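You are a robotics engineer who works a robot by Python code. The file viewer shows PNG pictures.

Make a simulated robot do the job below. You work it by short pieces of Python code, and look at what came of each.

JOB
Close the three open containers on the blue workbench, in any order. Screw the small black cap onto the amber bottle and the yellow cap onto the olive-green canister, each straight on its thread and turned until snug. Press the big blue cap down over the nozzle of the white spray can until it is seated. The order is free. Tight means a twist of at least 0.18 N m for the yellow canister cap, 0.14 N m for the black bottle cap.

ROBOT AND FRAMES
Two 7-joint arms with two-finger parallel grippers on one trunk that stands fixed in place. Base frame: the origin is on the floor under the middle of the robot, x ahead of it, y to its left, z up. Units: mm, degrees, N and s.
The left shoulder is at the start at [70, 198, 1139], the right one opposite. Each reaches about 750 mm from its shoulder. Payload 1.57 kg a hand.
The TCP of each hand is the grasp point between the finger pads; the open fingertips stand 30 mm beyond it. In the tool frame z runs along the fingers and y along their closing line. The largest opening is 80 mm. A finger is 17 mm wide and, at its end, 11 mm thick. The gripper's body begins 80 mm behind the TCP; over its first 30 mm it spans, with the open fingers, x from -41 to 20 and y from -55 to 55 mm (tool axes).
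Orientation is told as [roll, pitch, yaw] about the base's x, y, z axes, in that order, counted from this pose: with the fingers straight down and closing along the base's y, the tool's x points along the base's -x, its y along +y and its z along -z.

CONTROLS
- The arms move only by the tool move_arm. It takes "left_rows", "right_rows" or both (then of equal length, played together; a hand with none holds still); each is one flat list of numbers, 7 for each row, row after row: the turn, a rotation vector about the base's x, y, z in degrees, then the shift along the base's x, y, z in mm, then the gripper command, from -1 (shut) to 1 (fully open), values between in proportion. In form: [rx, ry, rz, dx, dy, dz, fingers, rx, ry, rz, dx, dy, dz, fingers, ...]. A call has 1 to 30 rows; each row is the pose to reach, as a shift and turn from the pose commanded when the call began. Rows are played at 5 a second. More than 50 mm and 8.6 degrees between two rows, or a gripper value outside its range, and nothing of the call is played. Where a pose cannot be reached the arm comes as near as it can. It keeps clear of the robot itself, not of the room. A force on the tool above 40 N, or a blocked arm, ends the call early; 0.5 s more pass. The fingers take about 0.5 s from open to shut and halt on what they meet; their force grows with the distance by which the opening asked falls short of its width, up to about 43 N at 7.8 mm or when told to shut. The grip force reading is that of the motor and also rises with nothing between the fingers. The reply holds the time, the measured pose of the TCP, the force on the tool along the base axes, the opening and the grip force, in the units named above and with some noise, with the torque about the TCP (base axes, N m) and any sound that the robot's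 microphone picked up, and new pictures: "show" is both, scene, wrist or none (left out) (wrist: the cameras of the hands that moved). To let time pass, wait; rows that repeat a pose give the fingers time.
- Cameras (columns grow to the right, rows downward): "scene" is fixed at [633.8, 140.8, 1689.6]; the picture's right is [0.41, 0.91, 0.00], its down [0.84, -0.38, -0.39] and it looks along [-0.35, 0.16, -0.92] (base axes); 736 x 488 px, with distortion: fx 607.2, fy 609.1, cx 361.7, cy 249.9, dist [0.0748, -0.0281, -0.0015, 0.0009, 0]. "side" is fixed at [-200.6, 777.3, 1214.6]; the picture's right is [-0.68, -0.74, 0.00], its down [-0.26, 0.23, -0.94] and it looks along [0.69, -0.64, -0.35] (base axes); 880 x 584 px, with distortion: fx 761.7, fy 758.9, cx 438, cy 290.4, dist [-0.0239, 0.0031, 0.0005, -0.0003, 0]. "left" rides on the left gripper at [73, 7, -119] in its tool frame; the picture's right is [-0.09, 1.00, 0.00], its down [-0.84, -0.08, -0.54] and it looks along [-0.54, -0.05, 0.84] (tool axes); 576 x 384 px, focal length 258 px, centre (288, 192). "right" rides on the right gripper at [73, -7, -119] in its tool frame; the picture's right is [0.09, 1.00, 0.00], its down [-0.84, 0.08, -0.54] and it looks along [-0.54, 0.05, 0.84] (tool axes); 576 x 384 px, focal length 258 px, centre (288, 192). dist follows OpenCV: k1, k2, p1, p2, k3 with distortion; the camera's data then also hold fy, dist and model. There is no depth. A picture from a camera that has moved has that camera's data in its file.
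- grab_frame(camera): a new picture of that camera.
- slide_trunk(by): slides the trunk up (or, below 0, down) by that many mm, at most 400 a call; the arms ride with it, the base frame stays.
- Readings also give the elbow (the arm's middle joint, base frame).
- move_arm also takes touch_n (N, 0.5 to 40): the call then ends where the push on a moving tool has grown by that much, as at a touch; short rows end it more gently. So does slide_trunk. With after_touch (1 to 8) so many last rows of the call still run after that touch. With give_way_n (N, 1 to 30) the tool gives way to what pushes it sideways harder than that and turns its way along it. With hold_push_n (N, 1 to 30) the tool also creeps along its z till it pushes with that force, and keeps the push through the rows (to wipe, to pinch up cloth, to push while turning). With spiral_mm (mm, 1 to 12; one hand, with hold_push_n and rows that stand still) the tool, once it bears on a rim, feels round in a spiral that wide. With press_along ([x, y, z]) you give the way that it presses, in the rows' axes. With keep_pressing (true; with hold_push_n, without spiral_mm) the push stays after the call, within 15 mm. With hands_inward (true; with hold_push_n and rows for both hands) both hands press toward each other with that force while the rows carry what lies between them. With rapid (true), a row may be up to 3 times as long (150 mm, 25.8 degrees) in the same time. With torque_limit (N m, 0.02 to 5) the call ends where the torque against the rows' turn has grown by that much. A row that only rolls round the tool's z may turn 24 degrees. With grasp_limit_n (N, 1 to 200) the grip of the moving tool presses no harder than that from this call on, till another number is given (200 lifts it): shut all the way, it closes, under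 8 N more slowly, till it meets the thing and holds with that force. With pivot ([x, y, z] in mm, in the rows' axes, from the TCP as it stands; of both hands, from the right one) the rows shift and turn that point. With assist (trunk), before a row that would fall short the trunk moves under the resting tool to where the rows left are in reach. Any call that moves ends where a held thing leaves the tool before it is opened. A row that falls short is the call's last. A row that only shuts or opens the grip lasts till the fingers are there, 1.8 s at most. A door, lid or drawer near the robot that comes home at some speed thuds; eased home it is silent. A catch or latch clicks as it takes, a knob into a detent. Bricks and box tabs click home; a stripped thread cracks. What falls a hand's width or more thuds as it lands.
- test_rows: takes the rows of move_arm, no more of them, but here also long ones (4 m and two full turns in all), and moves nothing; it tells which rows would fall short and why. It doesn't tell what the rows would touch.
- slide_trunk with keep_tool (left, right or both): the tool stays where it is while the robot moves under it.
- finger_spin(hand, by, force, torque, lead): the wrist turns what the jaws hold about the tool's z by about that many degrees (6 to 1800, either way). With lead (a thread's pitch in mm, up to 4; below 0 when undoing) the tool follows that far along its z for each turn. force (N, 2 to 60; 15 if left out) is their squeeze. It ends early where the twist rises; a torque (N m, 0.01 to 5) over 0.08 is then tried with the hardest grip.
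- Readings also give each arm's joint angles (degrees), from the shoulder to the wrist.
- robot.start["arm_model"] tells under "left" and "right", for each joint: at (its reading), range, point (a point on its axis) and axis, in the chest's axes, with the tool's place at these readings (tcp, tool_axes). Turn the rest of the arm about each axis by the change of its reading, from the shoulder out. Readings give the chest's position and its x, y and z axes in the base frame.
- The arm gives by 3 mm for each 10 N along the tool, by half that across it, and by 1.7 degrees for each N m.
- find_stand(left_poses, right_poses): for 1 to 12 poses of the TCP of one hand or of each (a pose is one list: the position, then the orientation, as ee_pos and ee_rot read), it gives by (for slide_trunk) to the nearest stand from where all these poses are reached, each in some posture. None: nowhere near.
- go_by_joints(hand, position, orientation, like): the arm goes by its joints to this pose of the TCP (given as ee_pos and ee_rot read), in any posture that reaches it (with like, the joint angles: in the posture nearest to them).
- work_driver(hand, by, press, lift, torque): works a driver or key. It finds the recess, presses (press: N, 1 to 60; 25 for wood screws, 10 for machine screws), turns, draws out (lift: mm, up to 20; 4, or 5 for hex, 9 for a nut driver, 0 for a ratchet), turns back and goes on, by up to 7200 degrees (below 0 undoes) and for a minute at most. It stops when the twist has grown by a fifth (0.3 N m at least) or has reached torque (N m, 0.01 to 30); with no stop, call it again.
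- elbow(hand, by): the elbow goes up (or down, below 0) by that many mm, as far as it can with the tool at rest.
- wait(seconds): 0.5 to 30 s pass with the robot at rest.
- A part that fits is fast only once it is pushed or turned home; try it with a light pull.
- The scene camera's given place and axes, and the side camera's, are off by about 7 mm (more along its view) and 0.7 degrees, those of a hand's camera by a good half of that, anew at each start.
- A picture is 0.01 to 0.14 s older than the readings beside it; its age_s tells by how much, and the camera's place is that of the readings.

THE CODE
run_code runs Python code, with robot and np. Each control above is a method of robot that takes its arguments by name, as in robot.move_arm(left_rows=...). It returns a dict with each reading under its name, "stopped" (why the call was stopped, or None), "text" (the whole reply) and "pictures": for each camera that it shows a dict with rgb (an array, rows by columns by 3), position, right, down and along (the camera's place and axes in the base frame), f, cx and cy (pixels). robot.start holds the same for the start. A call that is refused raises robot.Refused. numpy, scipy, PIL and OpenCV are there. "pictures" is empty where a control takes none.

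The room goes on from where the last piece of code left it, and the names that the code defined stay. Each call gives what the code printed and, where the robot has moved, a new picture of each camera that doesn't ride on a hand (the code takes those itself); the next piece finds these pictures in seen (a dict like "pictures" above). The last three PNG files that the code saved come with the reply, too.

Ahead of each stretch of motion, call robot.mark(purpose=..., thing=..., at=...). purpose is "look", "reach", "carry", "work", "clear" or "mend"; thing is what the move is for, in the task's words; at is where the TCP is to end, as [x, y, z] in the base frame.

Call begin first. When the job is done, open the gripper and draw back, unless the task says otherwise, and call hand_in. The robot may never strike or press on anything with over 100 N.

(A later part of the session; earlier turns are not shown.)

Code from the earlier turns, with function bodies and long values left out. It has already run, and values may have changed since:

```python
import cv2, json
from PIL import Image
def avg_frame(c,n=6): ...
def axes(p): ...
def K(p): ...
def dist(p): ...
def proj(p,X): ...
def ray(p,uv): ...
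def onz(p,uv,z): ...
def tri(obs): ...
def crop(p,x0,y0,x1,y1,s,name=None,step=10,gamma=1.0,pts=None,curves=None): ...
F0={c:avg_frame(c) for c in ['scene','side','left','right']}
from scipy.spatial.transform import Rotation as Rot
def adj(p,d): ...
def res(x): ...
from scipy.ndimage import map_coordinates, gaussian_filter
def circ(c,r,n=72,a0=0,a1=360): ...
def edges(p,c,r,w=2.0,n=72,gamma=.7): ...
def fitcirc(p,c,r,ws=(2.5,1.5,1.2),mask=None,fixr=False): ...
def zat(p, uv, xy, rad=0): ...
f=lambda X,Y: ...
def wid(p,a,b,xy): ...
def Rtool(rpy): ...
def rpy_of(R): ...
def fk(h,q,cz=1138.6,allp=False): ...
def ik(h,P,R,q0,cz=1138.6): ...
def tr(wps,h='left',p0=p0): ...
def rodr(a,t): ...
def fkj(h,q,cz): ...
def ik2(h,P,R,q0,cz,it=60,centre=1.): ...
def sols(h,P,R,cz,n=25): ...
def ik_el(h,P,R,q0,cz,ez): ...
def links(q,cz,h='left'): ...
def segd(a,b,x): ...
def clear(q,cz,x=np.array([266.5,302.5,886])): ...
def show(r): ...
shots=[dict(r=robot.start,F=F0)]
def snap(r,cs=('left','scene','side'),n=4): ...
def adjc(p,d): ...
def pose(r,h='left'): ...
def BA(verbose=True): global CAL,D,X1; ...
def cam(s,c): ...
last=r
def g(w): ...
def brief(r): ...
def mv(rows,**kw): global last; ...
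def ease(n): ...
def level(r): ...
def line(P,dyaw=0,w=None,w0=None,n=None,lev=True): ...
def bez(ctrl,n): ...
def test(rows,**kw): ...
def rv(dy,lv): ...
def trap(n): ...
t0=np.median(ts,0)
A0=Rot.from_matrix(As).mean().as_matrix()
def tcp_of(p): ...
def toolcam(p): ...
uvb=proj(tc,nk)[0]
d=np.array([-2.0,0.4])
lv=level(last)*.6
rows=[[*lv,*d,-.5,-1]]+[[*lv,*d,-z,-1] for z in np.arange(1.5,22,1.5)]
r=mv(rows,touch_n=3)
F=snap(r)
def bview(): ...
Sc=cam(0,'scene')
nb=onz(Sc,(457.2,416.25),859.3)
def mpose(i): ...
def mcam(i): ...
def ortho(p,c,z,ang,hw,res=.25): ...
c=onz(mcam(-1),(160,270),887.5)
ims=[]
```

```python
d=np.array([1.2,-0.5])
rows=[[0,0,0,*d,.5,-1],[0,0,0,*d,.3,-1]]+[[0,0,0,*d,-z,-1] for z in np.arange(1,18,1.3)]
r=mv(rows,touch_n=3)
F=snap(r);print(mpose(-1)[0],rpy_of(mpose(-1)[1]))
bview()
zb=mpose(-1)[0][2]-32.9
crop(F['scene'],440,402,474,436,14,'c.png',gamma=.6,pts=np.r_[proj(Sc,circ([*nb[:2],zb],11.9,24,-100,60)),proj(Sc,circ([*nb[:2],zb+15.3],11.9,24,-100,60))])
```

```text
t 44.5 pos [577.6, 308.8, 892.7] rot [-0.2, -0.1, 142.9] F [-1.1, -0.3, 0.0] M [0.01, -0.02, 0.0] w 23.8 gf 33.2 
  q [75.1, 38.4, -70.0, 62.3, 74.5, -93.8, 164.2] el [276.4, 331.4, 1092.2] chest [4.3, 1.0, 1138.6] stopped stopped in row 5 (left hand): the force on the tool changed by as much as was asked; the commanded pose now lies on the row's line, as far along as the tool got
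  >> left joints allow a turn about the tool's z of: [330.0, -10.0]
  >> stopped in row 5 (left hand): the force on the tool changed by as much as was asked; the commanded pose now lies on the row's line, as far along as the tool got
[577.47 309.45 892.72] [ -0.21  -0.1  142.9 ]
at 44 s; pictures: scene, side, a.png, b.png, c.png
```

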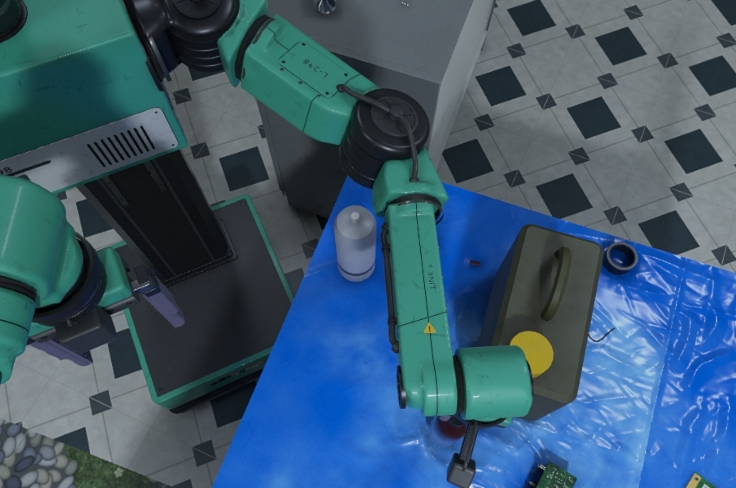

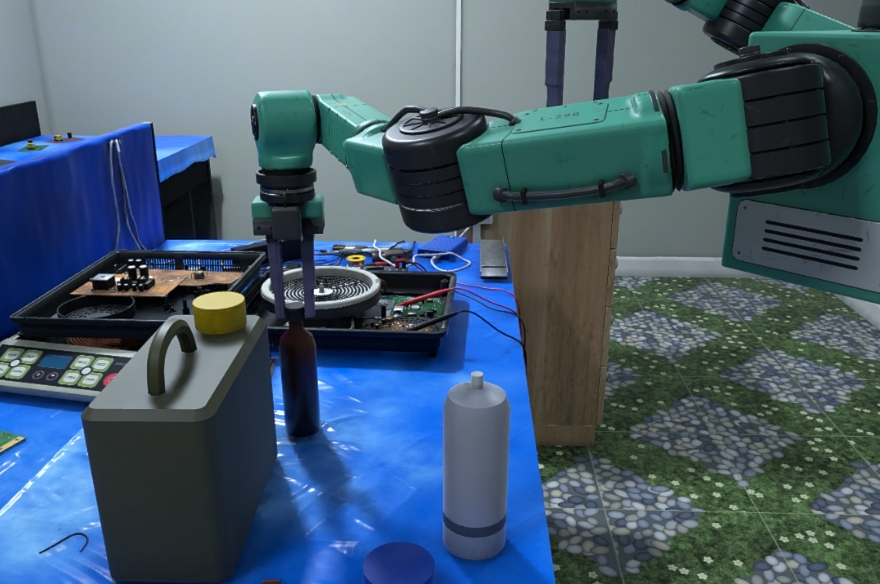

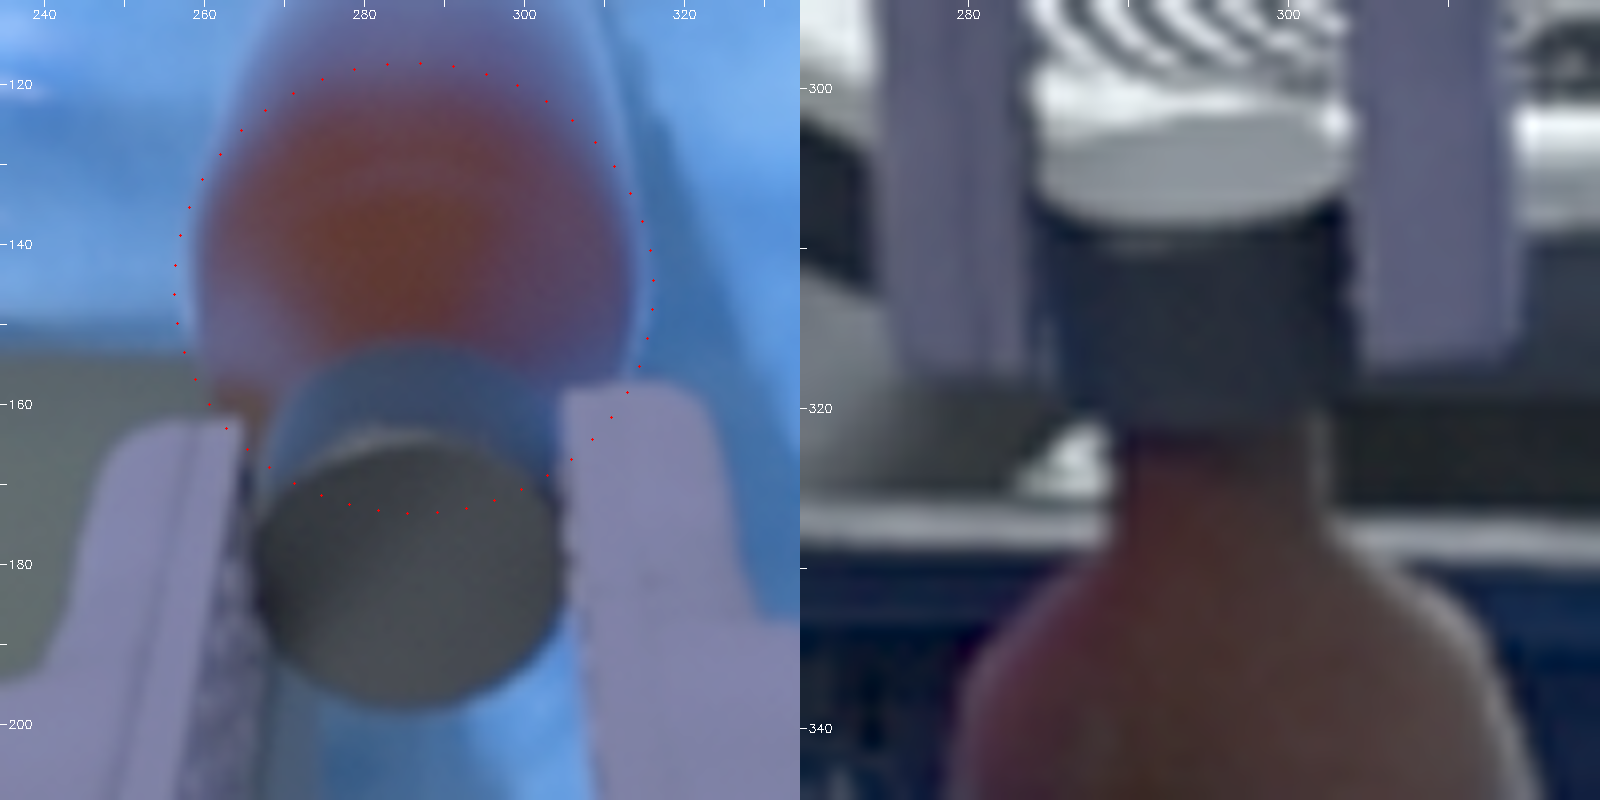

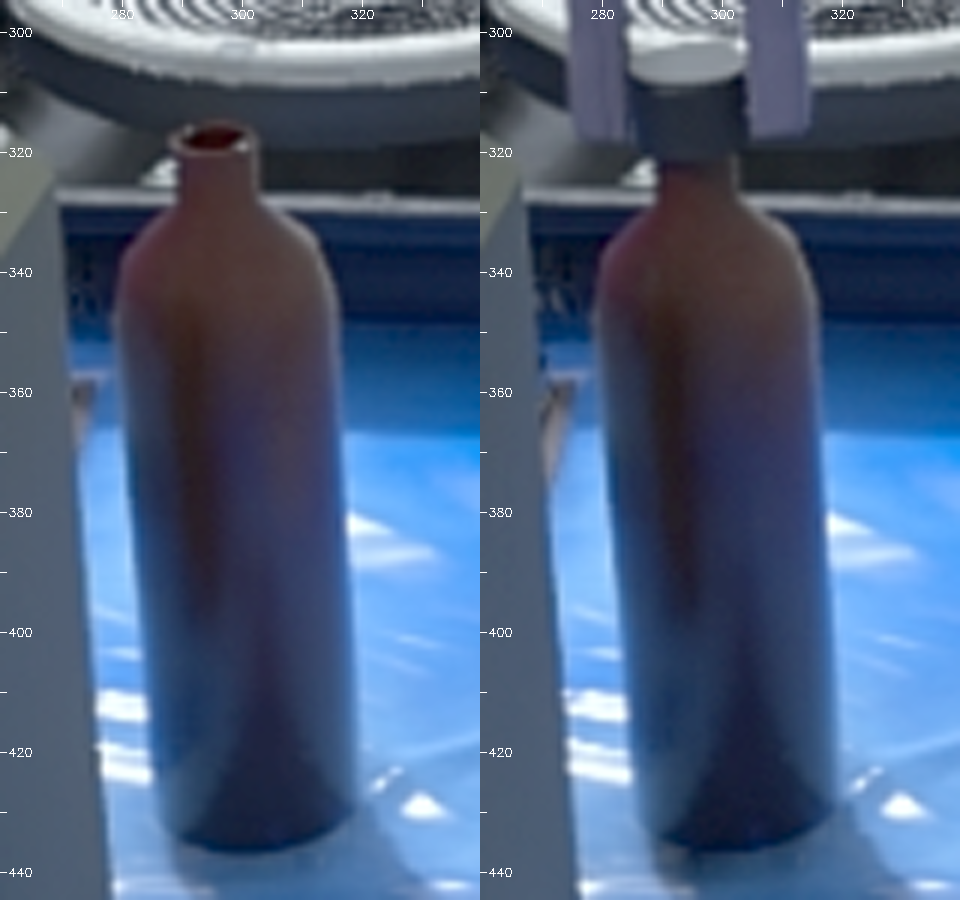

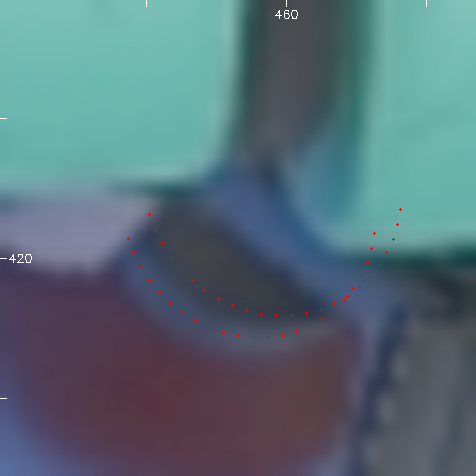

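```python
r=mv([[0,0,0,-.55,.25,.2,-1]])
F=snap(r);print(mpose(-1)[0],rpy_of(mpose(-1)[1]))
def sview(idx):
    ims=[]
    for i in idx:
        zb=mpose(i)[0][2]-32.9
        a=crop(shots[i]['F']['scene'],440,402,474,436,14,gamma=.6,pts=np.r_[proj(Sc,circ([*nb[:2],zb],11.9,24,-100,60)),proj(Sc,circ([*nb[:2],zb+15.3],11.9,24,-100,60))])
        ims.append(np.vstack([a,crop(shots[i]['F']['side'],278,300,312,334,14,gamma=.6)]))
    Image.fromarray(np.hstack(ims)).save('a.png')
sview((-3,-2,-1))
def shift(a,b,box):
    x0,y0,x1,y1=box;A=cv2.cvtColor(a,cv2.COLOR_RGB2GRAY).astype(np.float32);Bm=cv2.cvtColor(b,cv2.COLOR_RGB2GRAY).astype(np.float32)
    W=np.array([[1,0,x0],[0,1,y0]],np.float32)
    _,W=cv2.findTransformECC(A[y0:y1,x0:x1],Bm,W,cv2.MOTION_TRANSLATION,(3,100,1e-6),None,1);return W[:,2]-[x0,y0]
i0=len(shots)-3
for i in (-2,-1): print(shift(shots[i0]['F']['left']['rgb'],shots[i]['F']['left']['rgb'],(90,240,190,300)))
```

```text
t 45.1 pos [575.5, 309.2, 892.7] rot [-0.2, -0.1, 142.9] F [1.5, 0.2, 0.8] M [0.0, 0.0, 0.03] w 23.8 gf 33.0 
  q [74.9, 38.9, -69.9, 63.2, 74.5, -93.8, 164.6] el [277.4, 334.0, 1093.5] chest [4.1, 1.1, 1138.7] stopped None
  >> left joints allow a turn about the tool's z of: [330.0, -10.0]
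[574.89 309.37 892.8 ] [ -0.21  -0.12 142.9 ]
[1.42 1.53]
[0.07 0.25]
at 45 s; pictures: scene, side, a.png
```

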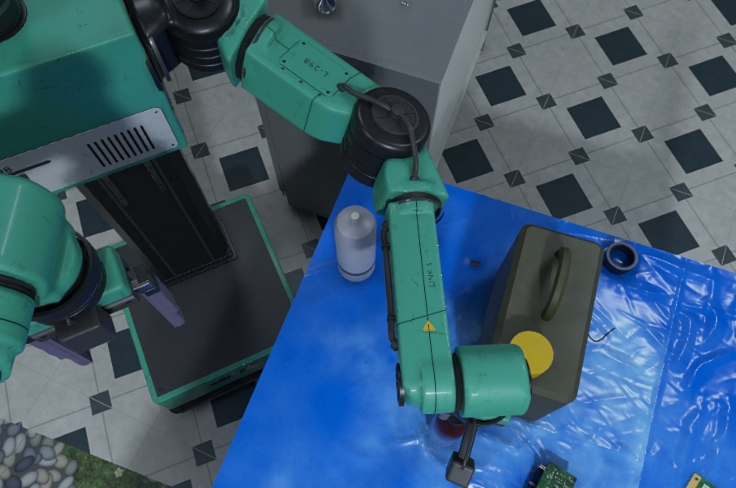

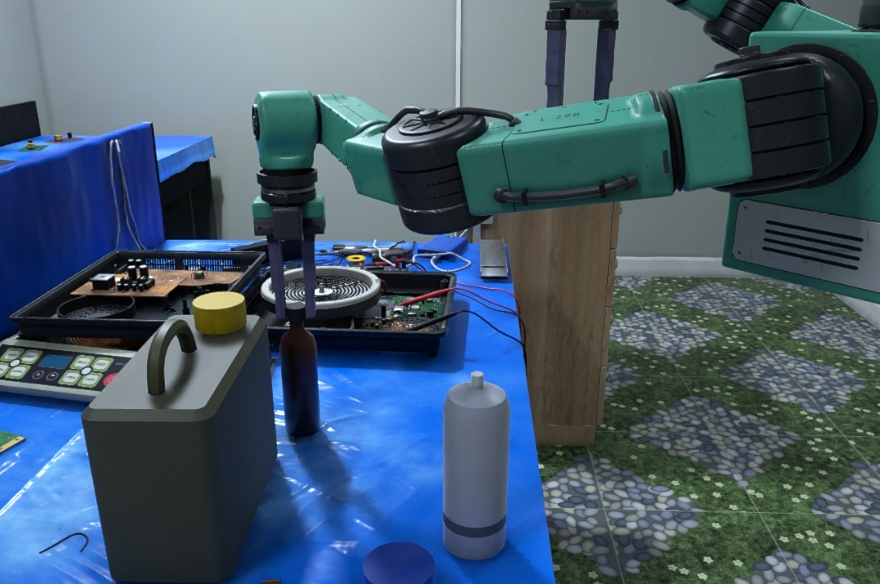

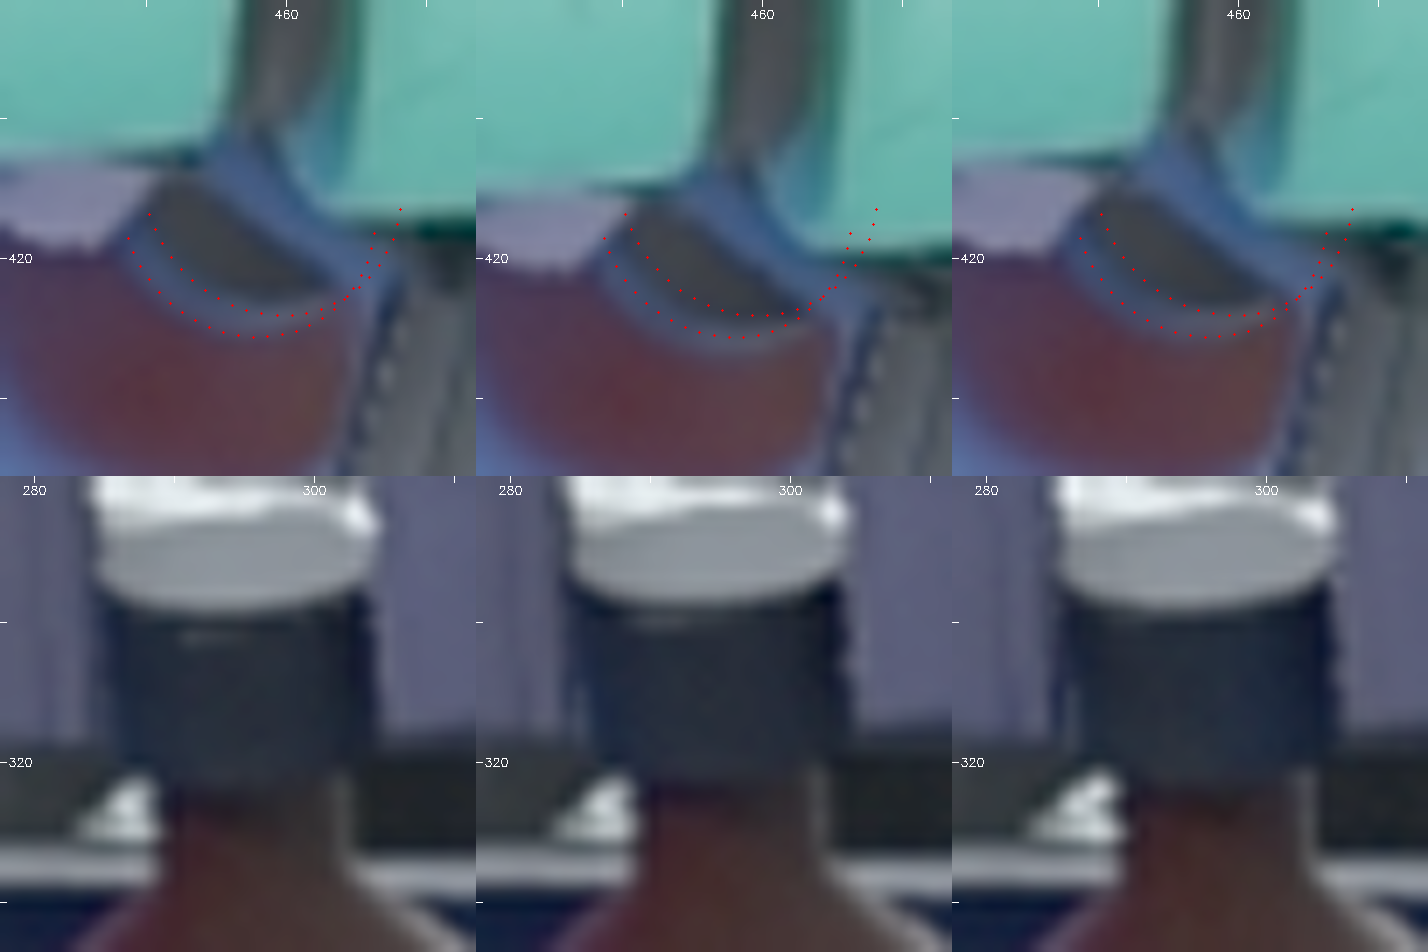

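```python
N=len(shots)
for i in range(N-4,N):
    f=shots[i]['F'];ref=shots[N-4]['F']
    print(i,mpose(i)[0],'bottle side',shift(F0['side']['rgb'],f['side']['rgb'],(274,328,322,352)),'bottle scene',shift(ref['scene']['rgb'],f['scene']['rgb'],(432,428,460,445)),
      'bottle in hand L',shift(ref['left']['rgb'],f['left']['rgb'],(250,105,322,148)),'cap side',shift(ref['side']['rgb'],f['side']['rgb'],(250,165,325,232)),'cap in hand',shift(ref['left']['rgb'],f['left']['rgb'],(268,160,304,200)))
Image.fromarray(np.hstack([crop(shots[i]['F']['left'],250,100,325,200,5,gamma=.6) for i in range(N-4,N)])).save('a.png')
```

```text
12 [577.51 309.76 895.47] bottle side [0.01 0.02] bottle scene [0. 0.] bottle in hand L [0. 0.] cap side [0. 0.] cap in hand [0. 0.]
13 [574.79 310.45 892.79] bottle side [-0.12  0.01] bottle scene [0.18 0.26] bottle in hand L [-1.4  -1.21] cap side [1.   3.02] cap in hand [-0.09  0.04]
14 [577.47 309.45 892.72] bottle side [ 0.02 -0.02] bottle scene [0.11 0.43] bottle in hand L [-0.63  0.54] cap side [0.83 2.55] cap in hand [-0.13  0.05]
15 [574.89 309.37 892.8 ] bottle side [0.49 0.01] bottle scene [-0.25 -0.21] bottle in hand L [-1.06 -0.14] cap side [1.8  2.75] cap in hand [-0.15  0.06]
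at 45 s; pictures: a.png
```

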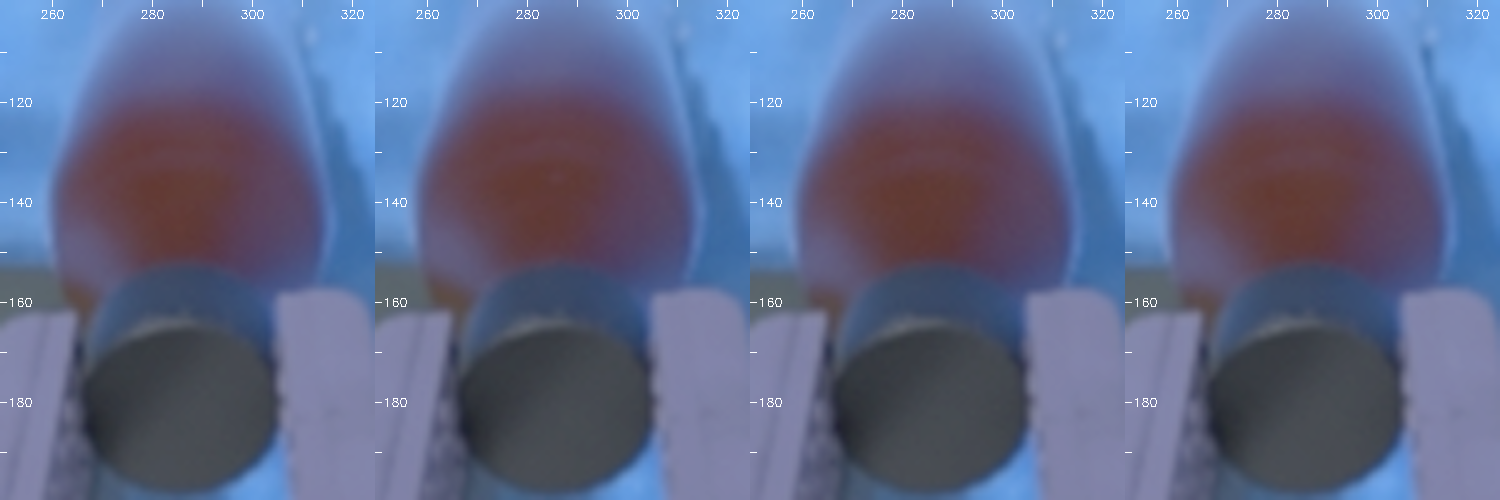

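```python
rows=[[0,0,0,0,0,-z,-1] for z in np.r_[.6,1.2,2,np.arange(3,18,1.4)]]
r=mv(rows,touch_n=4)
F=snap(r);print(mpose(-1)[0],rpy_of(mpose(-1)[1]))
def rel():
    f=shots[-1]['F'];ref=shots[12]['F']
    print('bottle side',shift(F0['side']['rgb'],f['side']['rgb'],(274,334,322,356)),'bottle scene',shift(ref['scene']['rgb'],f['scene']['rgb'],(432,428,460,445)),'bottle in hand',shift(ref['left']['rgb'],f['left']['rgb'],(250,105,322,148)))
bview();rel()
```

```text
t 46.6 pos [575.9, 309.2, 892.5] rot [-0.3, -0.1, 142.9] F [0.6, 0.4, 1.2] M [0.02, -0.06, -0.03] w 23.8 gf 32.8 
  q [74.9, 38.7, -69.8, 63.0, 74.4, -93.9, 164.5] el [274.6, 332.4, 1091.0] chest [4.2, 1.0, 1138.6] stopped stopped in row 5 (left hand): the force on the tool changed by as much as was asked; the commanded pose now lies on the row's line, as far along as the tool got
  >> left joints allow a turn about the tool's z of: [330.0, -10.0]
  >> stopped in row 5 (left hand): the force on the tool changed by as much as was asked; the commanded pose now lies on the row's line, as far along as the tool got
[575.3  309.31 892.61] [ -0.28  -0.13 142.89]
bottle side [ 0.13 -0.13] bottle scene [-0.09 -0.01] bottle in hand [-1.01  0.14]
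at 47 s; pictures: scene, side, a.png, b.png
```

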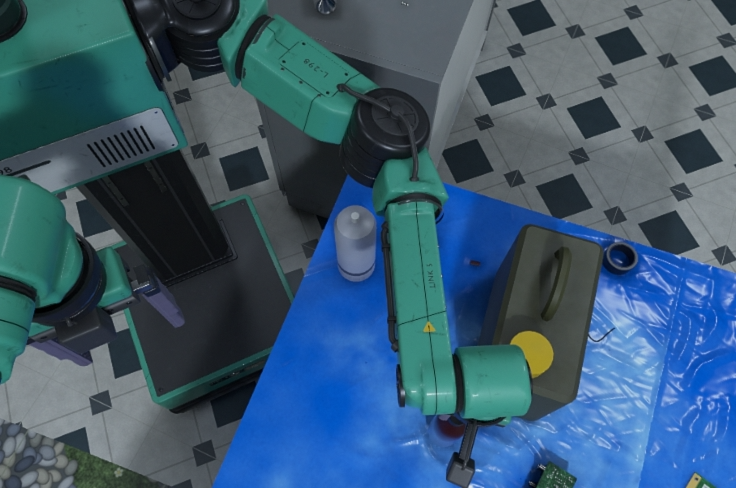

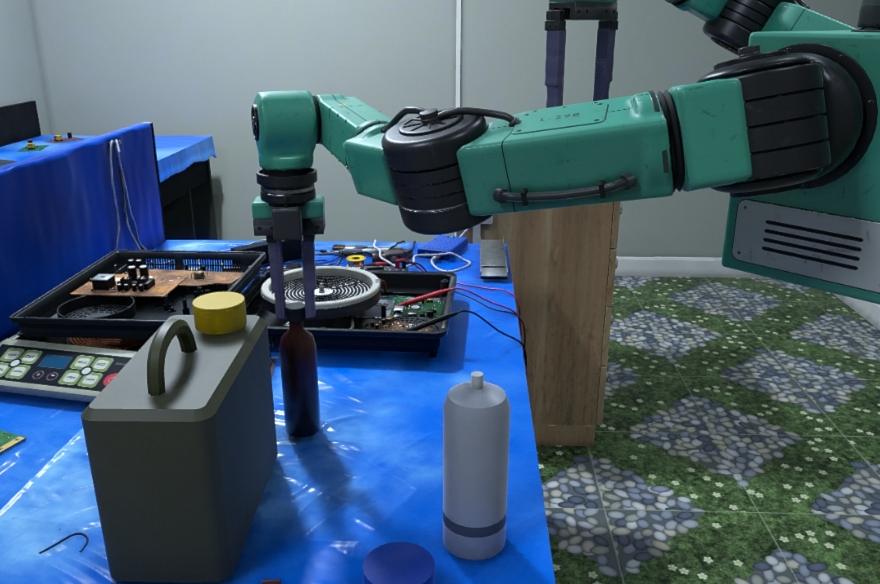

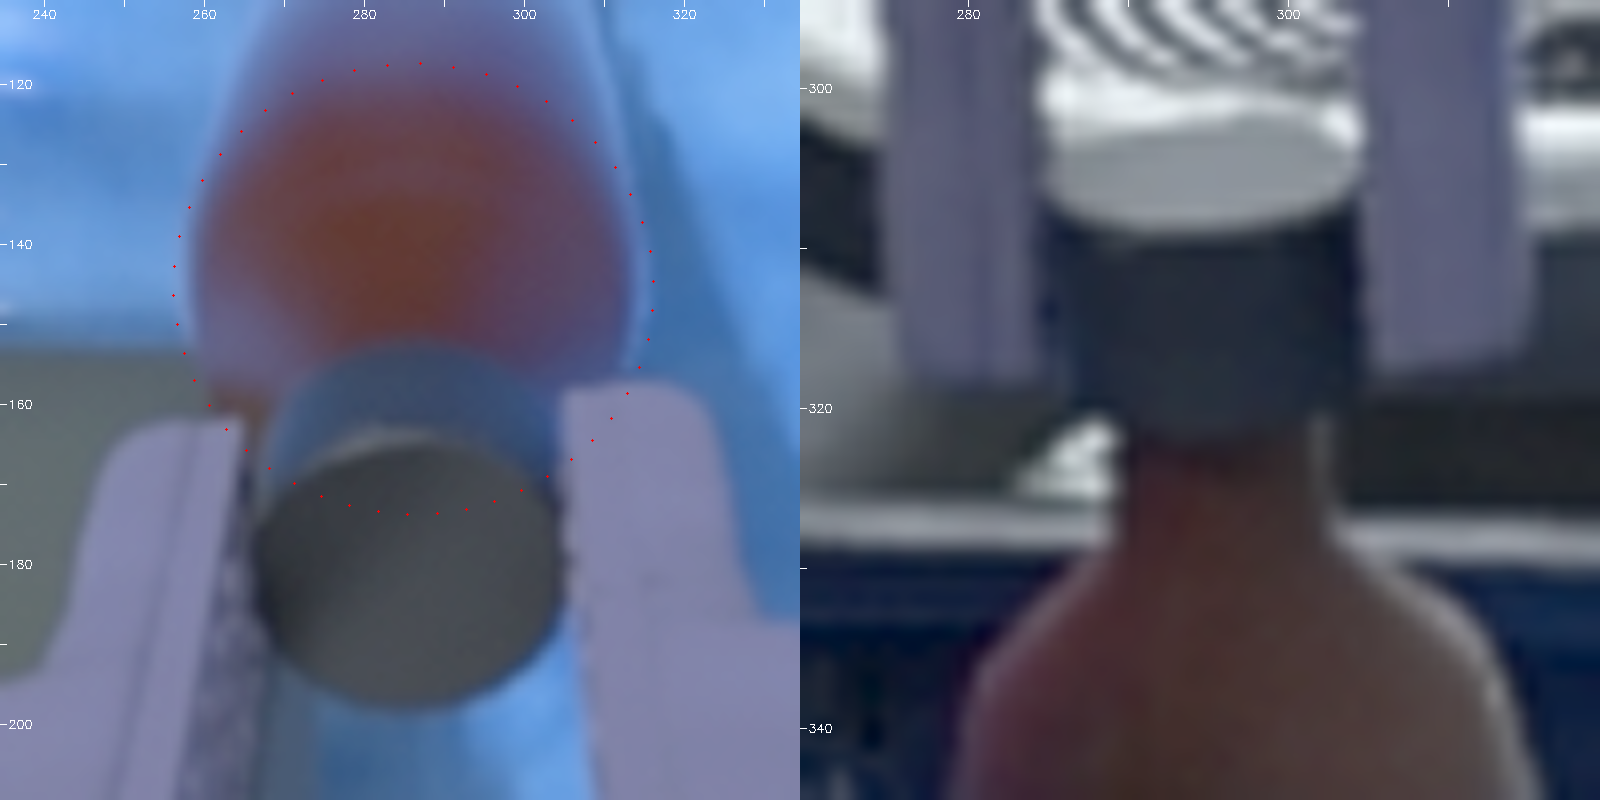

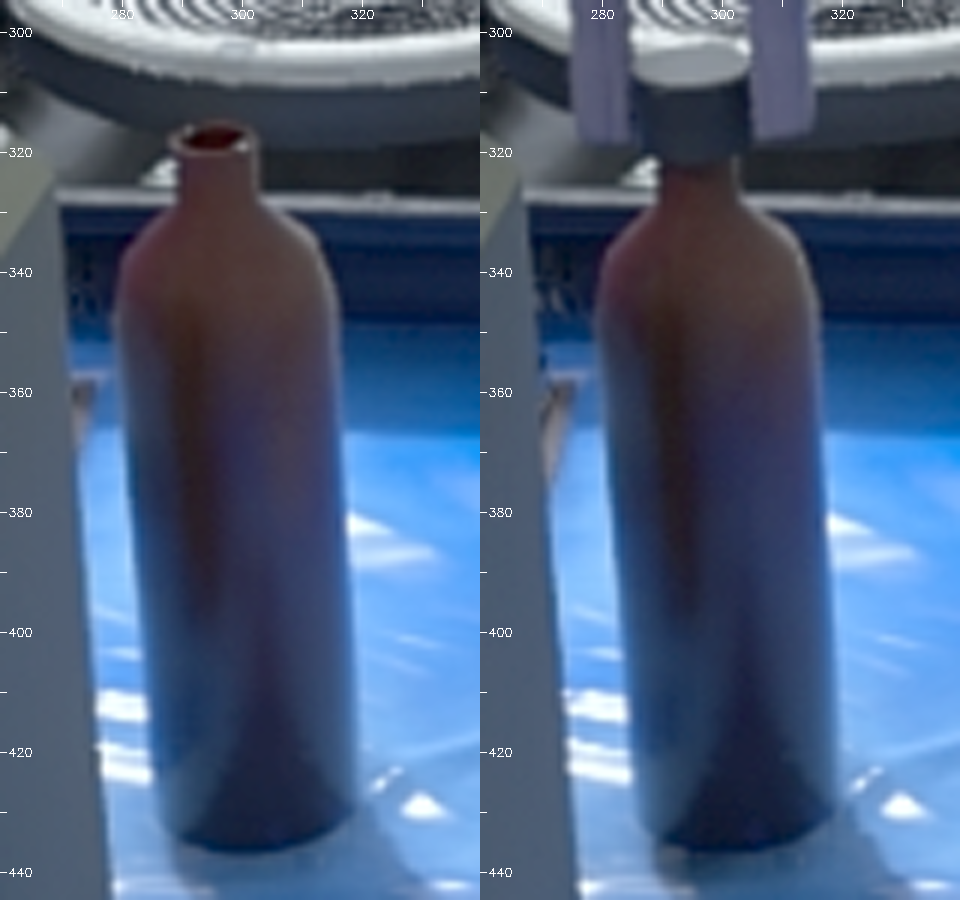

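```python
r=mv([[0,0,0,0,0,0,-1]]*6,hold_push_n=10)
r=robot.wait(seconds=1.0);last=r;brief(r)
F=snap(r);print(mpose(-1)[0],rpy_of(mpose(-1)[1]));rel()
def contact(r,h=33):
    f=np.array(r['left_ft_force']);M=np.array(r['left_moment'])*1000
    return np.array([(-M[1]-h*f[0])/f[2],(M[0]-h*f[1])/f[2]])
print(contact(r));bview()
```

```text
t 48.0 pos [576.1, 309.0, 893.0] rot [-0.3, 0.4, 142.9] F [1.4, 0.7, 10.1] M [0.04, -0.09, -0.02] w 23.8 gf 32.6 
  q [74.6, 38.7, -69.6, 62.8, 74.4, -93.3, 164.3] el [277.0, 336.7, 1091.7] chest [1.2, 0.2, 1139.3] stopped None
  >> left joints allow a turn about the tool's z of: [330.0, -10.0]
t 49.0 pos [576.1, 308.9, 893.0] rot [-0.2, 0.2, 142.9] F [1.2, 0.3, 8.9] M [0.05, -0.08, -0.01] w 23.8 gf 32.9 
  q [74.6, 38.7, -69.6, 62.8, 74.4, -93.3, 164.3] el [277.0, 336.7, 1091.7] chest [1.2, 0.2, 1139.3] stopped None
[575.61 308.57 892.71] [ -0.24   0.34 142.96]
bottle side [ 0.27 -0.17] bottle scene [-0.18  0.02] bottle in hand [-1.17  1.3 ]
[4.54 4.51]
at 49 s; pictures: scene, side, a.png, b.png
```

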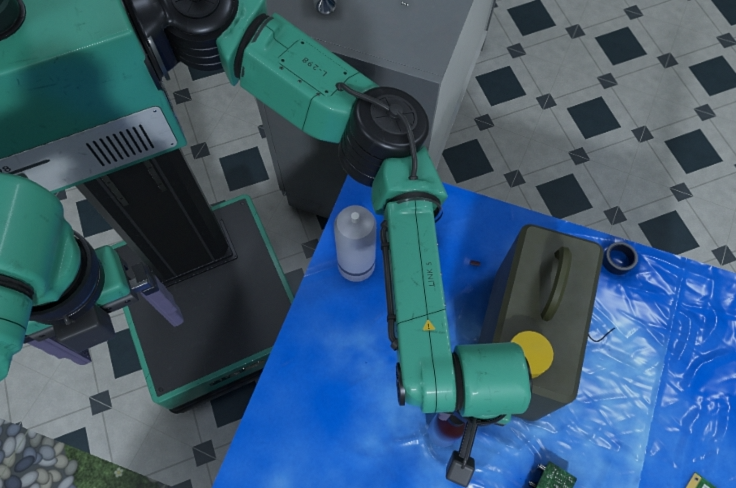

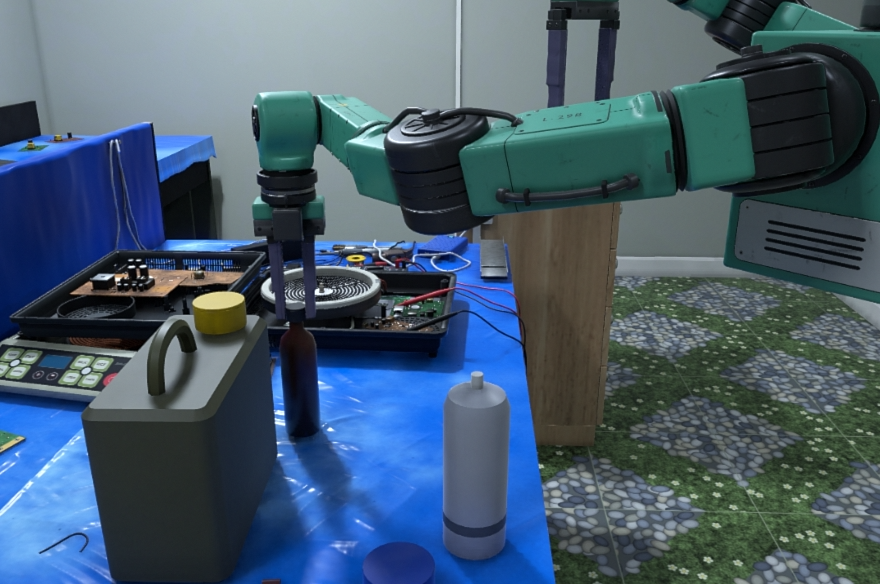

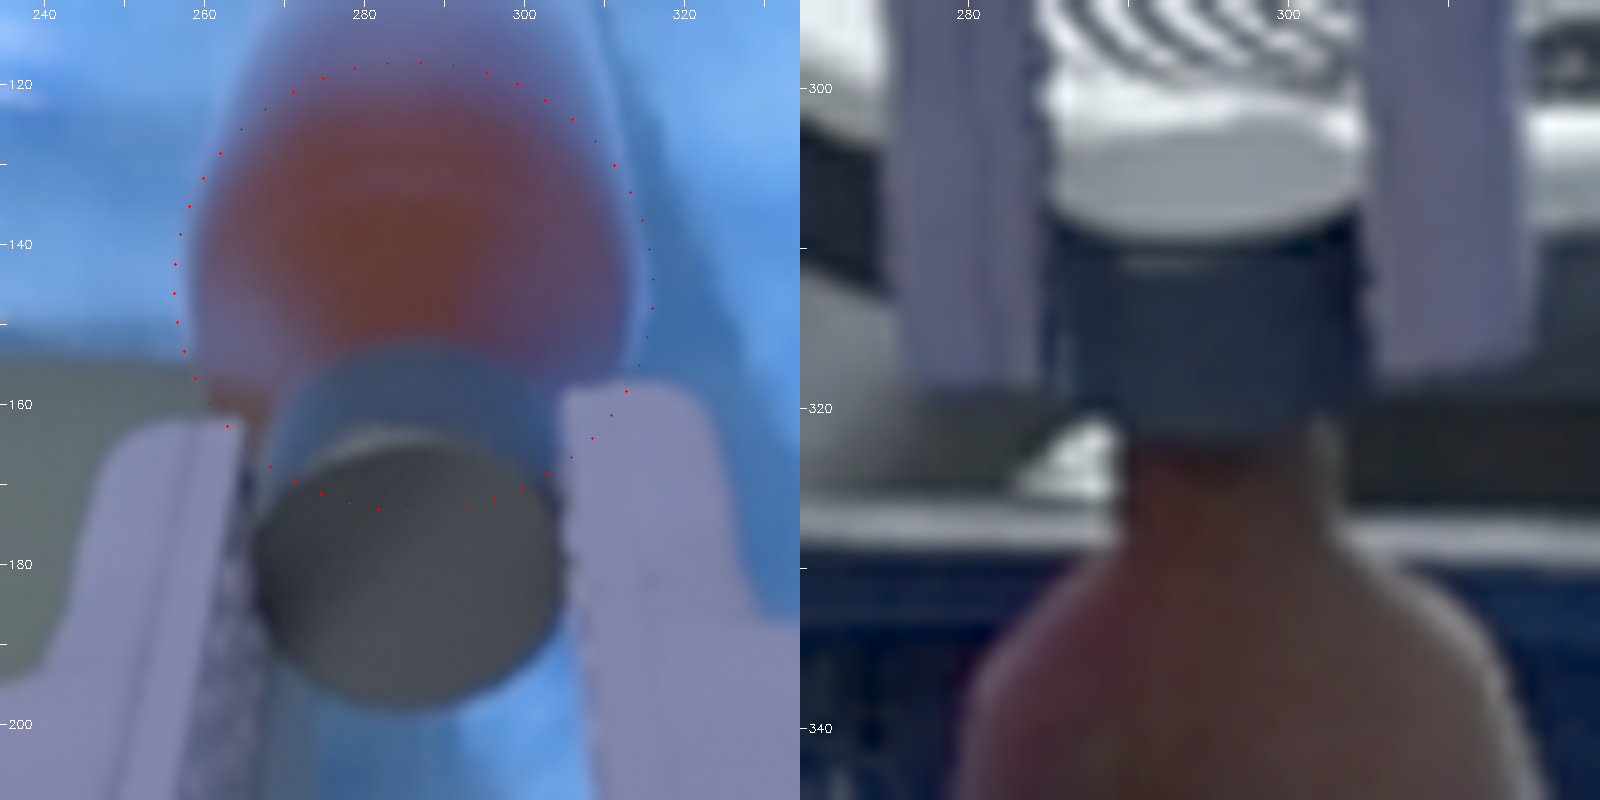

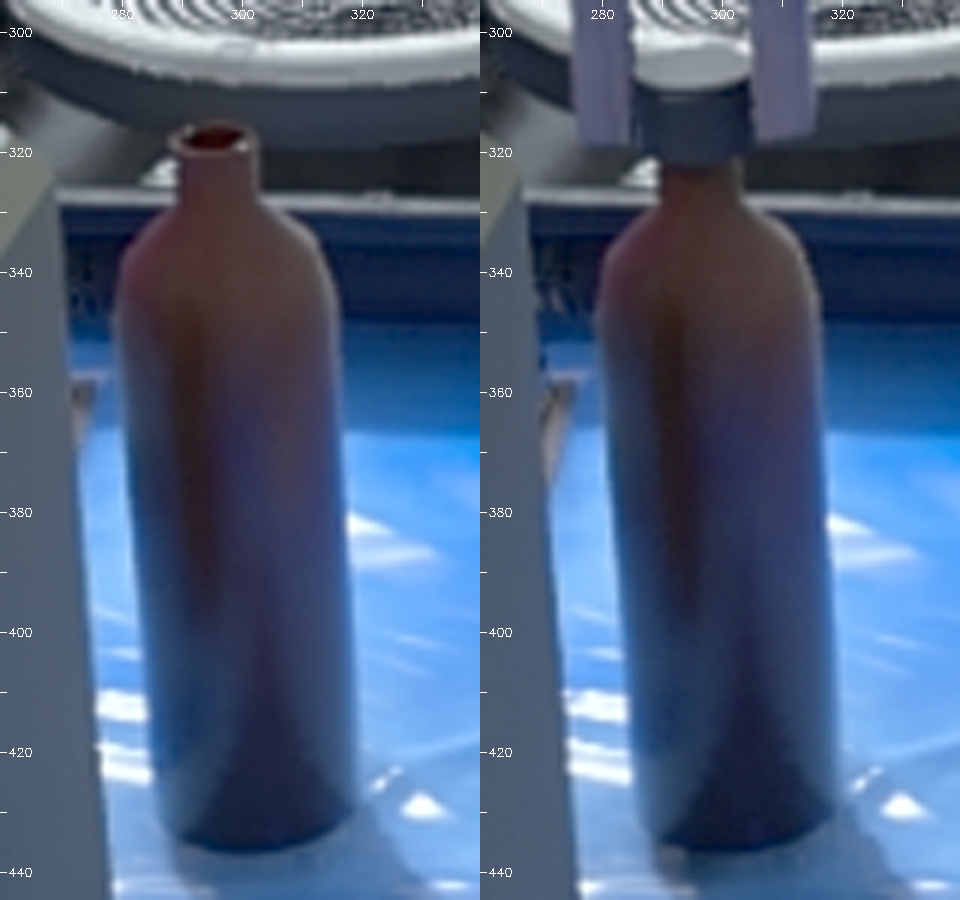

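```python
A=np.array([.6,.8]);om=np.array([-.8,.6,0])*8;d=np.array([1.4,1.3])
rows=[[0,0,0,0,0,4,-1],[0,0,0,0,0,7,-1]]+[[*(om*s),*(d*s),7,-1] for s in ease(4)]
piv=[0,0,-32.7]
if test(rows):
    r=mv(rows,pivot=piv)
    F=snap(r);P,R=mpose(-1);print(P,rpy_of(R),'cap bottom',P+R@[-.6,.4,32.7])
    a=crop(F['side'],270,295,320,345,16,gamma=.6);p=mcam(-1)
    b=crop(p,235,110,335,210,8,gamma=.6,pts=np.r_[proj(p,circ([575.6,309.9,824],23,48))]);Image.fromarray(np.hstack([b,a])).save('a.png')
    crop(F['scene'],440,402,474,436,14,'c.png',gamma=.6,pts=np.r_[proj(Sc,circ([*nb[:2],862],11.9,24,-100,60))])
```

```text
every row is in reach
t 50.8 pos [579.3, 314.6, 893.8] rot [7.9, 0.2, 143.0] F [0.2, 0.0, 1.5] M [0.0, -0.01, 0.0] w 23.8 gf 33.2 
  q [79.3, 28.9, -68.8, 39.7, 78.7, -96.3, 152.0] el [297.6, 296.5, 1106.0] chest [3.6, 0.1, 1137.8] stopped None
  >> left joints allow a turn about the tool's z of: [320.0, -20.0]
[579.54 314.06 892.87] [  7.87   0.14 143.01] cap bottom [576.2  310.48 860.53]
at 51 s; pictures: scene, side, a.png, c.png
```

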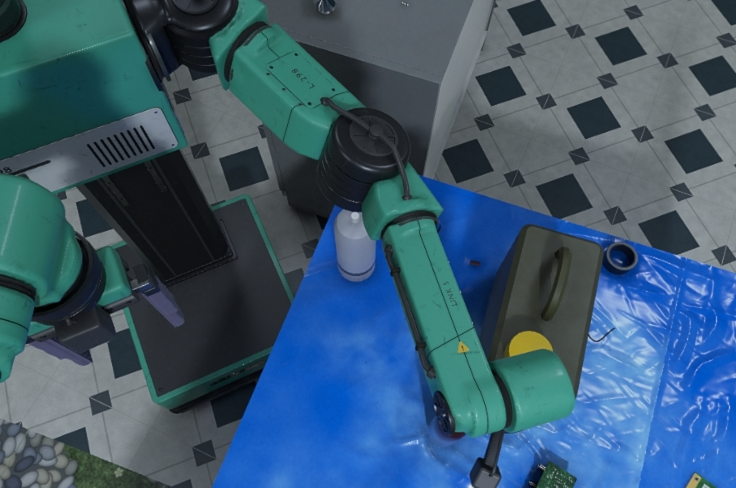

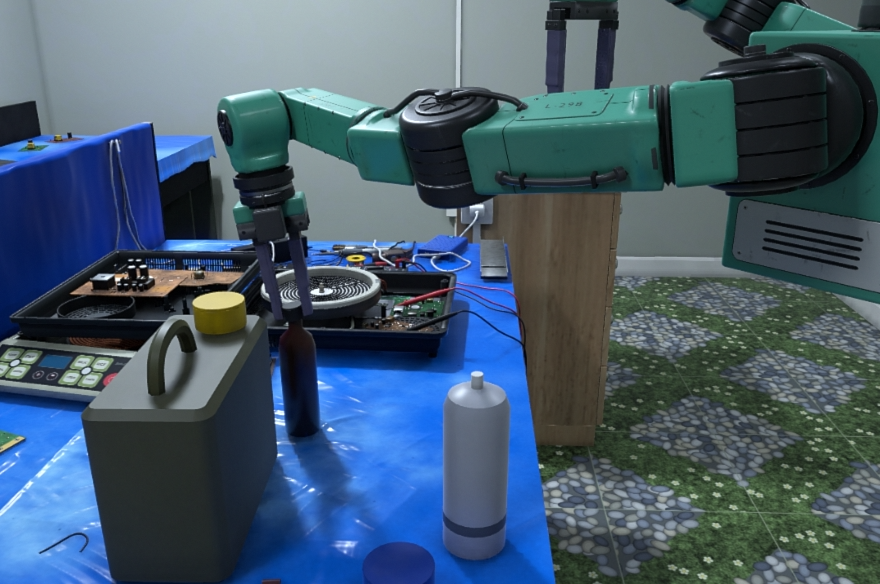

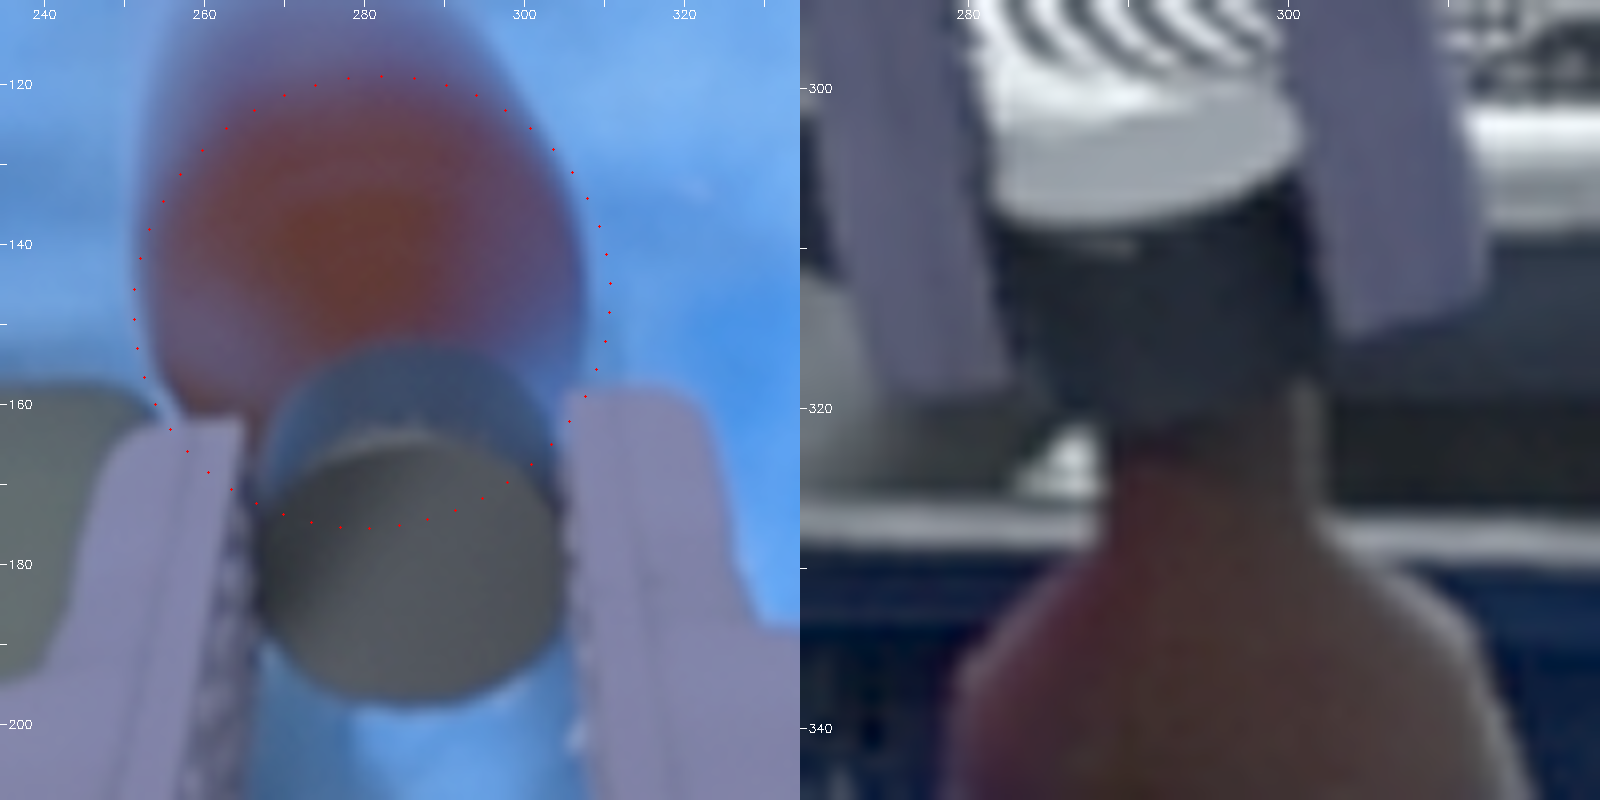

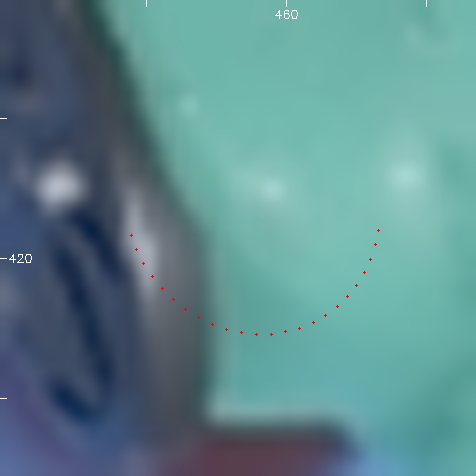

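```python
r=mv([[0,0,0,0,0,2.2,-1],[0,0,0,.3,.4,2.2,-1]])
def tview():
    global F
    F=snap(last,n=6);P,R=mpose(-1);print(P,rpy_of(R),'cap bottom',P+R@[-.6,.4,32.7],'bottle side',shift(F0['side']['rgb'],F['side']['rgb'],(274,334,322,356)))
    a=crop(F['side'],270,295,320,345,16,gamma=.5);p=mcam(-1)
    b=crop(p,235,110,335,210,8,gamma=.6,pts=np.r_[proj(p,circ([575.6,309.9,824],23,48))]);Image.fromarray(np.hstack([b,a])).save('a.png')
tview()
```

```text
t 52.3 pos [580.0, 315.2, 895.8] rot [8.0, 0.1, 143.0] F [0.3, 0.4, -0.5] M [-0.02, 0.0, -0.03] w 23.8 gf 33.1 
  q [79.4, 29.2, -68.6, 40.1, 78.7, -96.6, 152.2] el [299.7, 297.7, 1107.0] chest [3.9, 0.3, 1137.7] stopped None
  >> left joints allow a turn about the tool's z of: [320.0, -20.0]
[579.57 315.06 895.25] [  7.98   0.07 143.03] cap bottom [576.16 311.45 862.92] bottle side [ 0.16 -0.18]
at 52 s; pictures: scene, side, a.png
```

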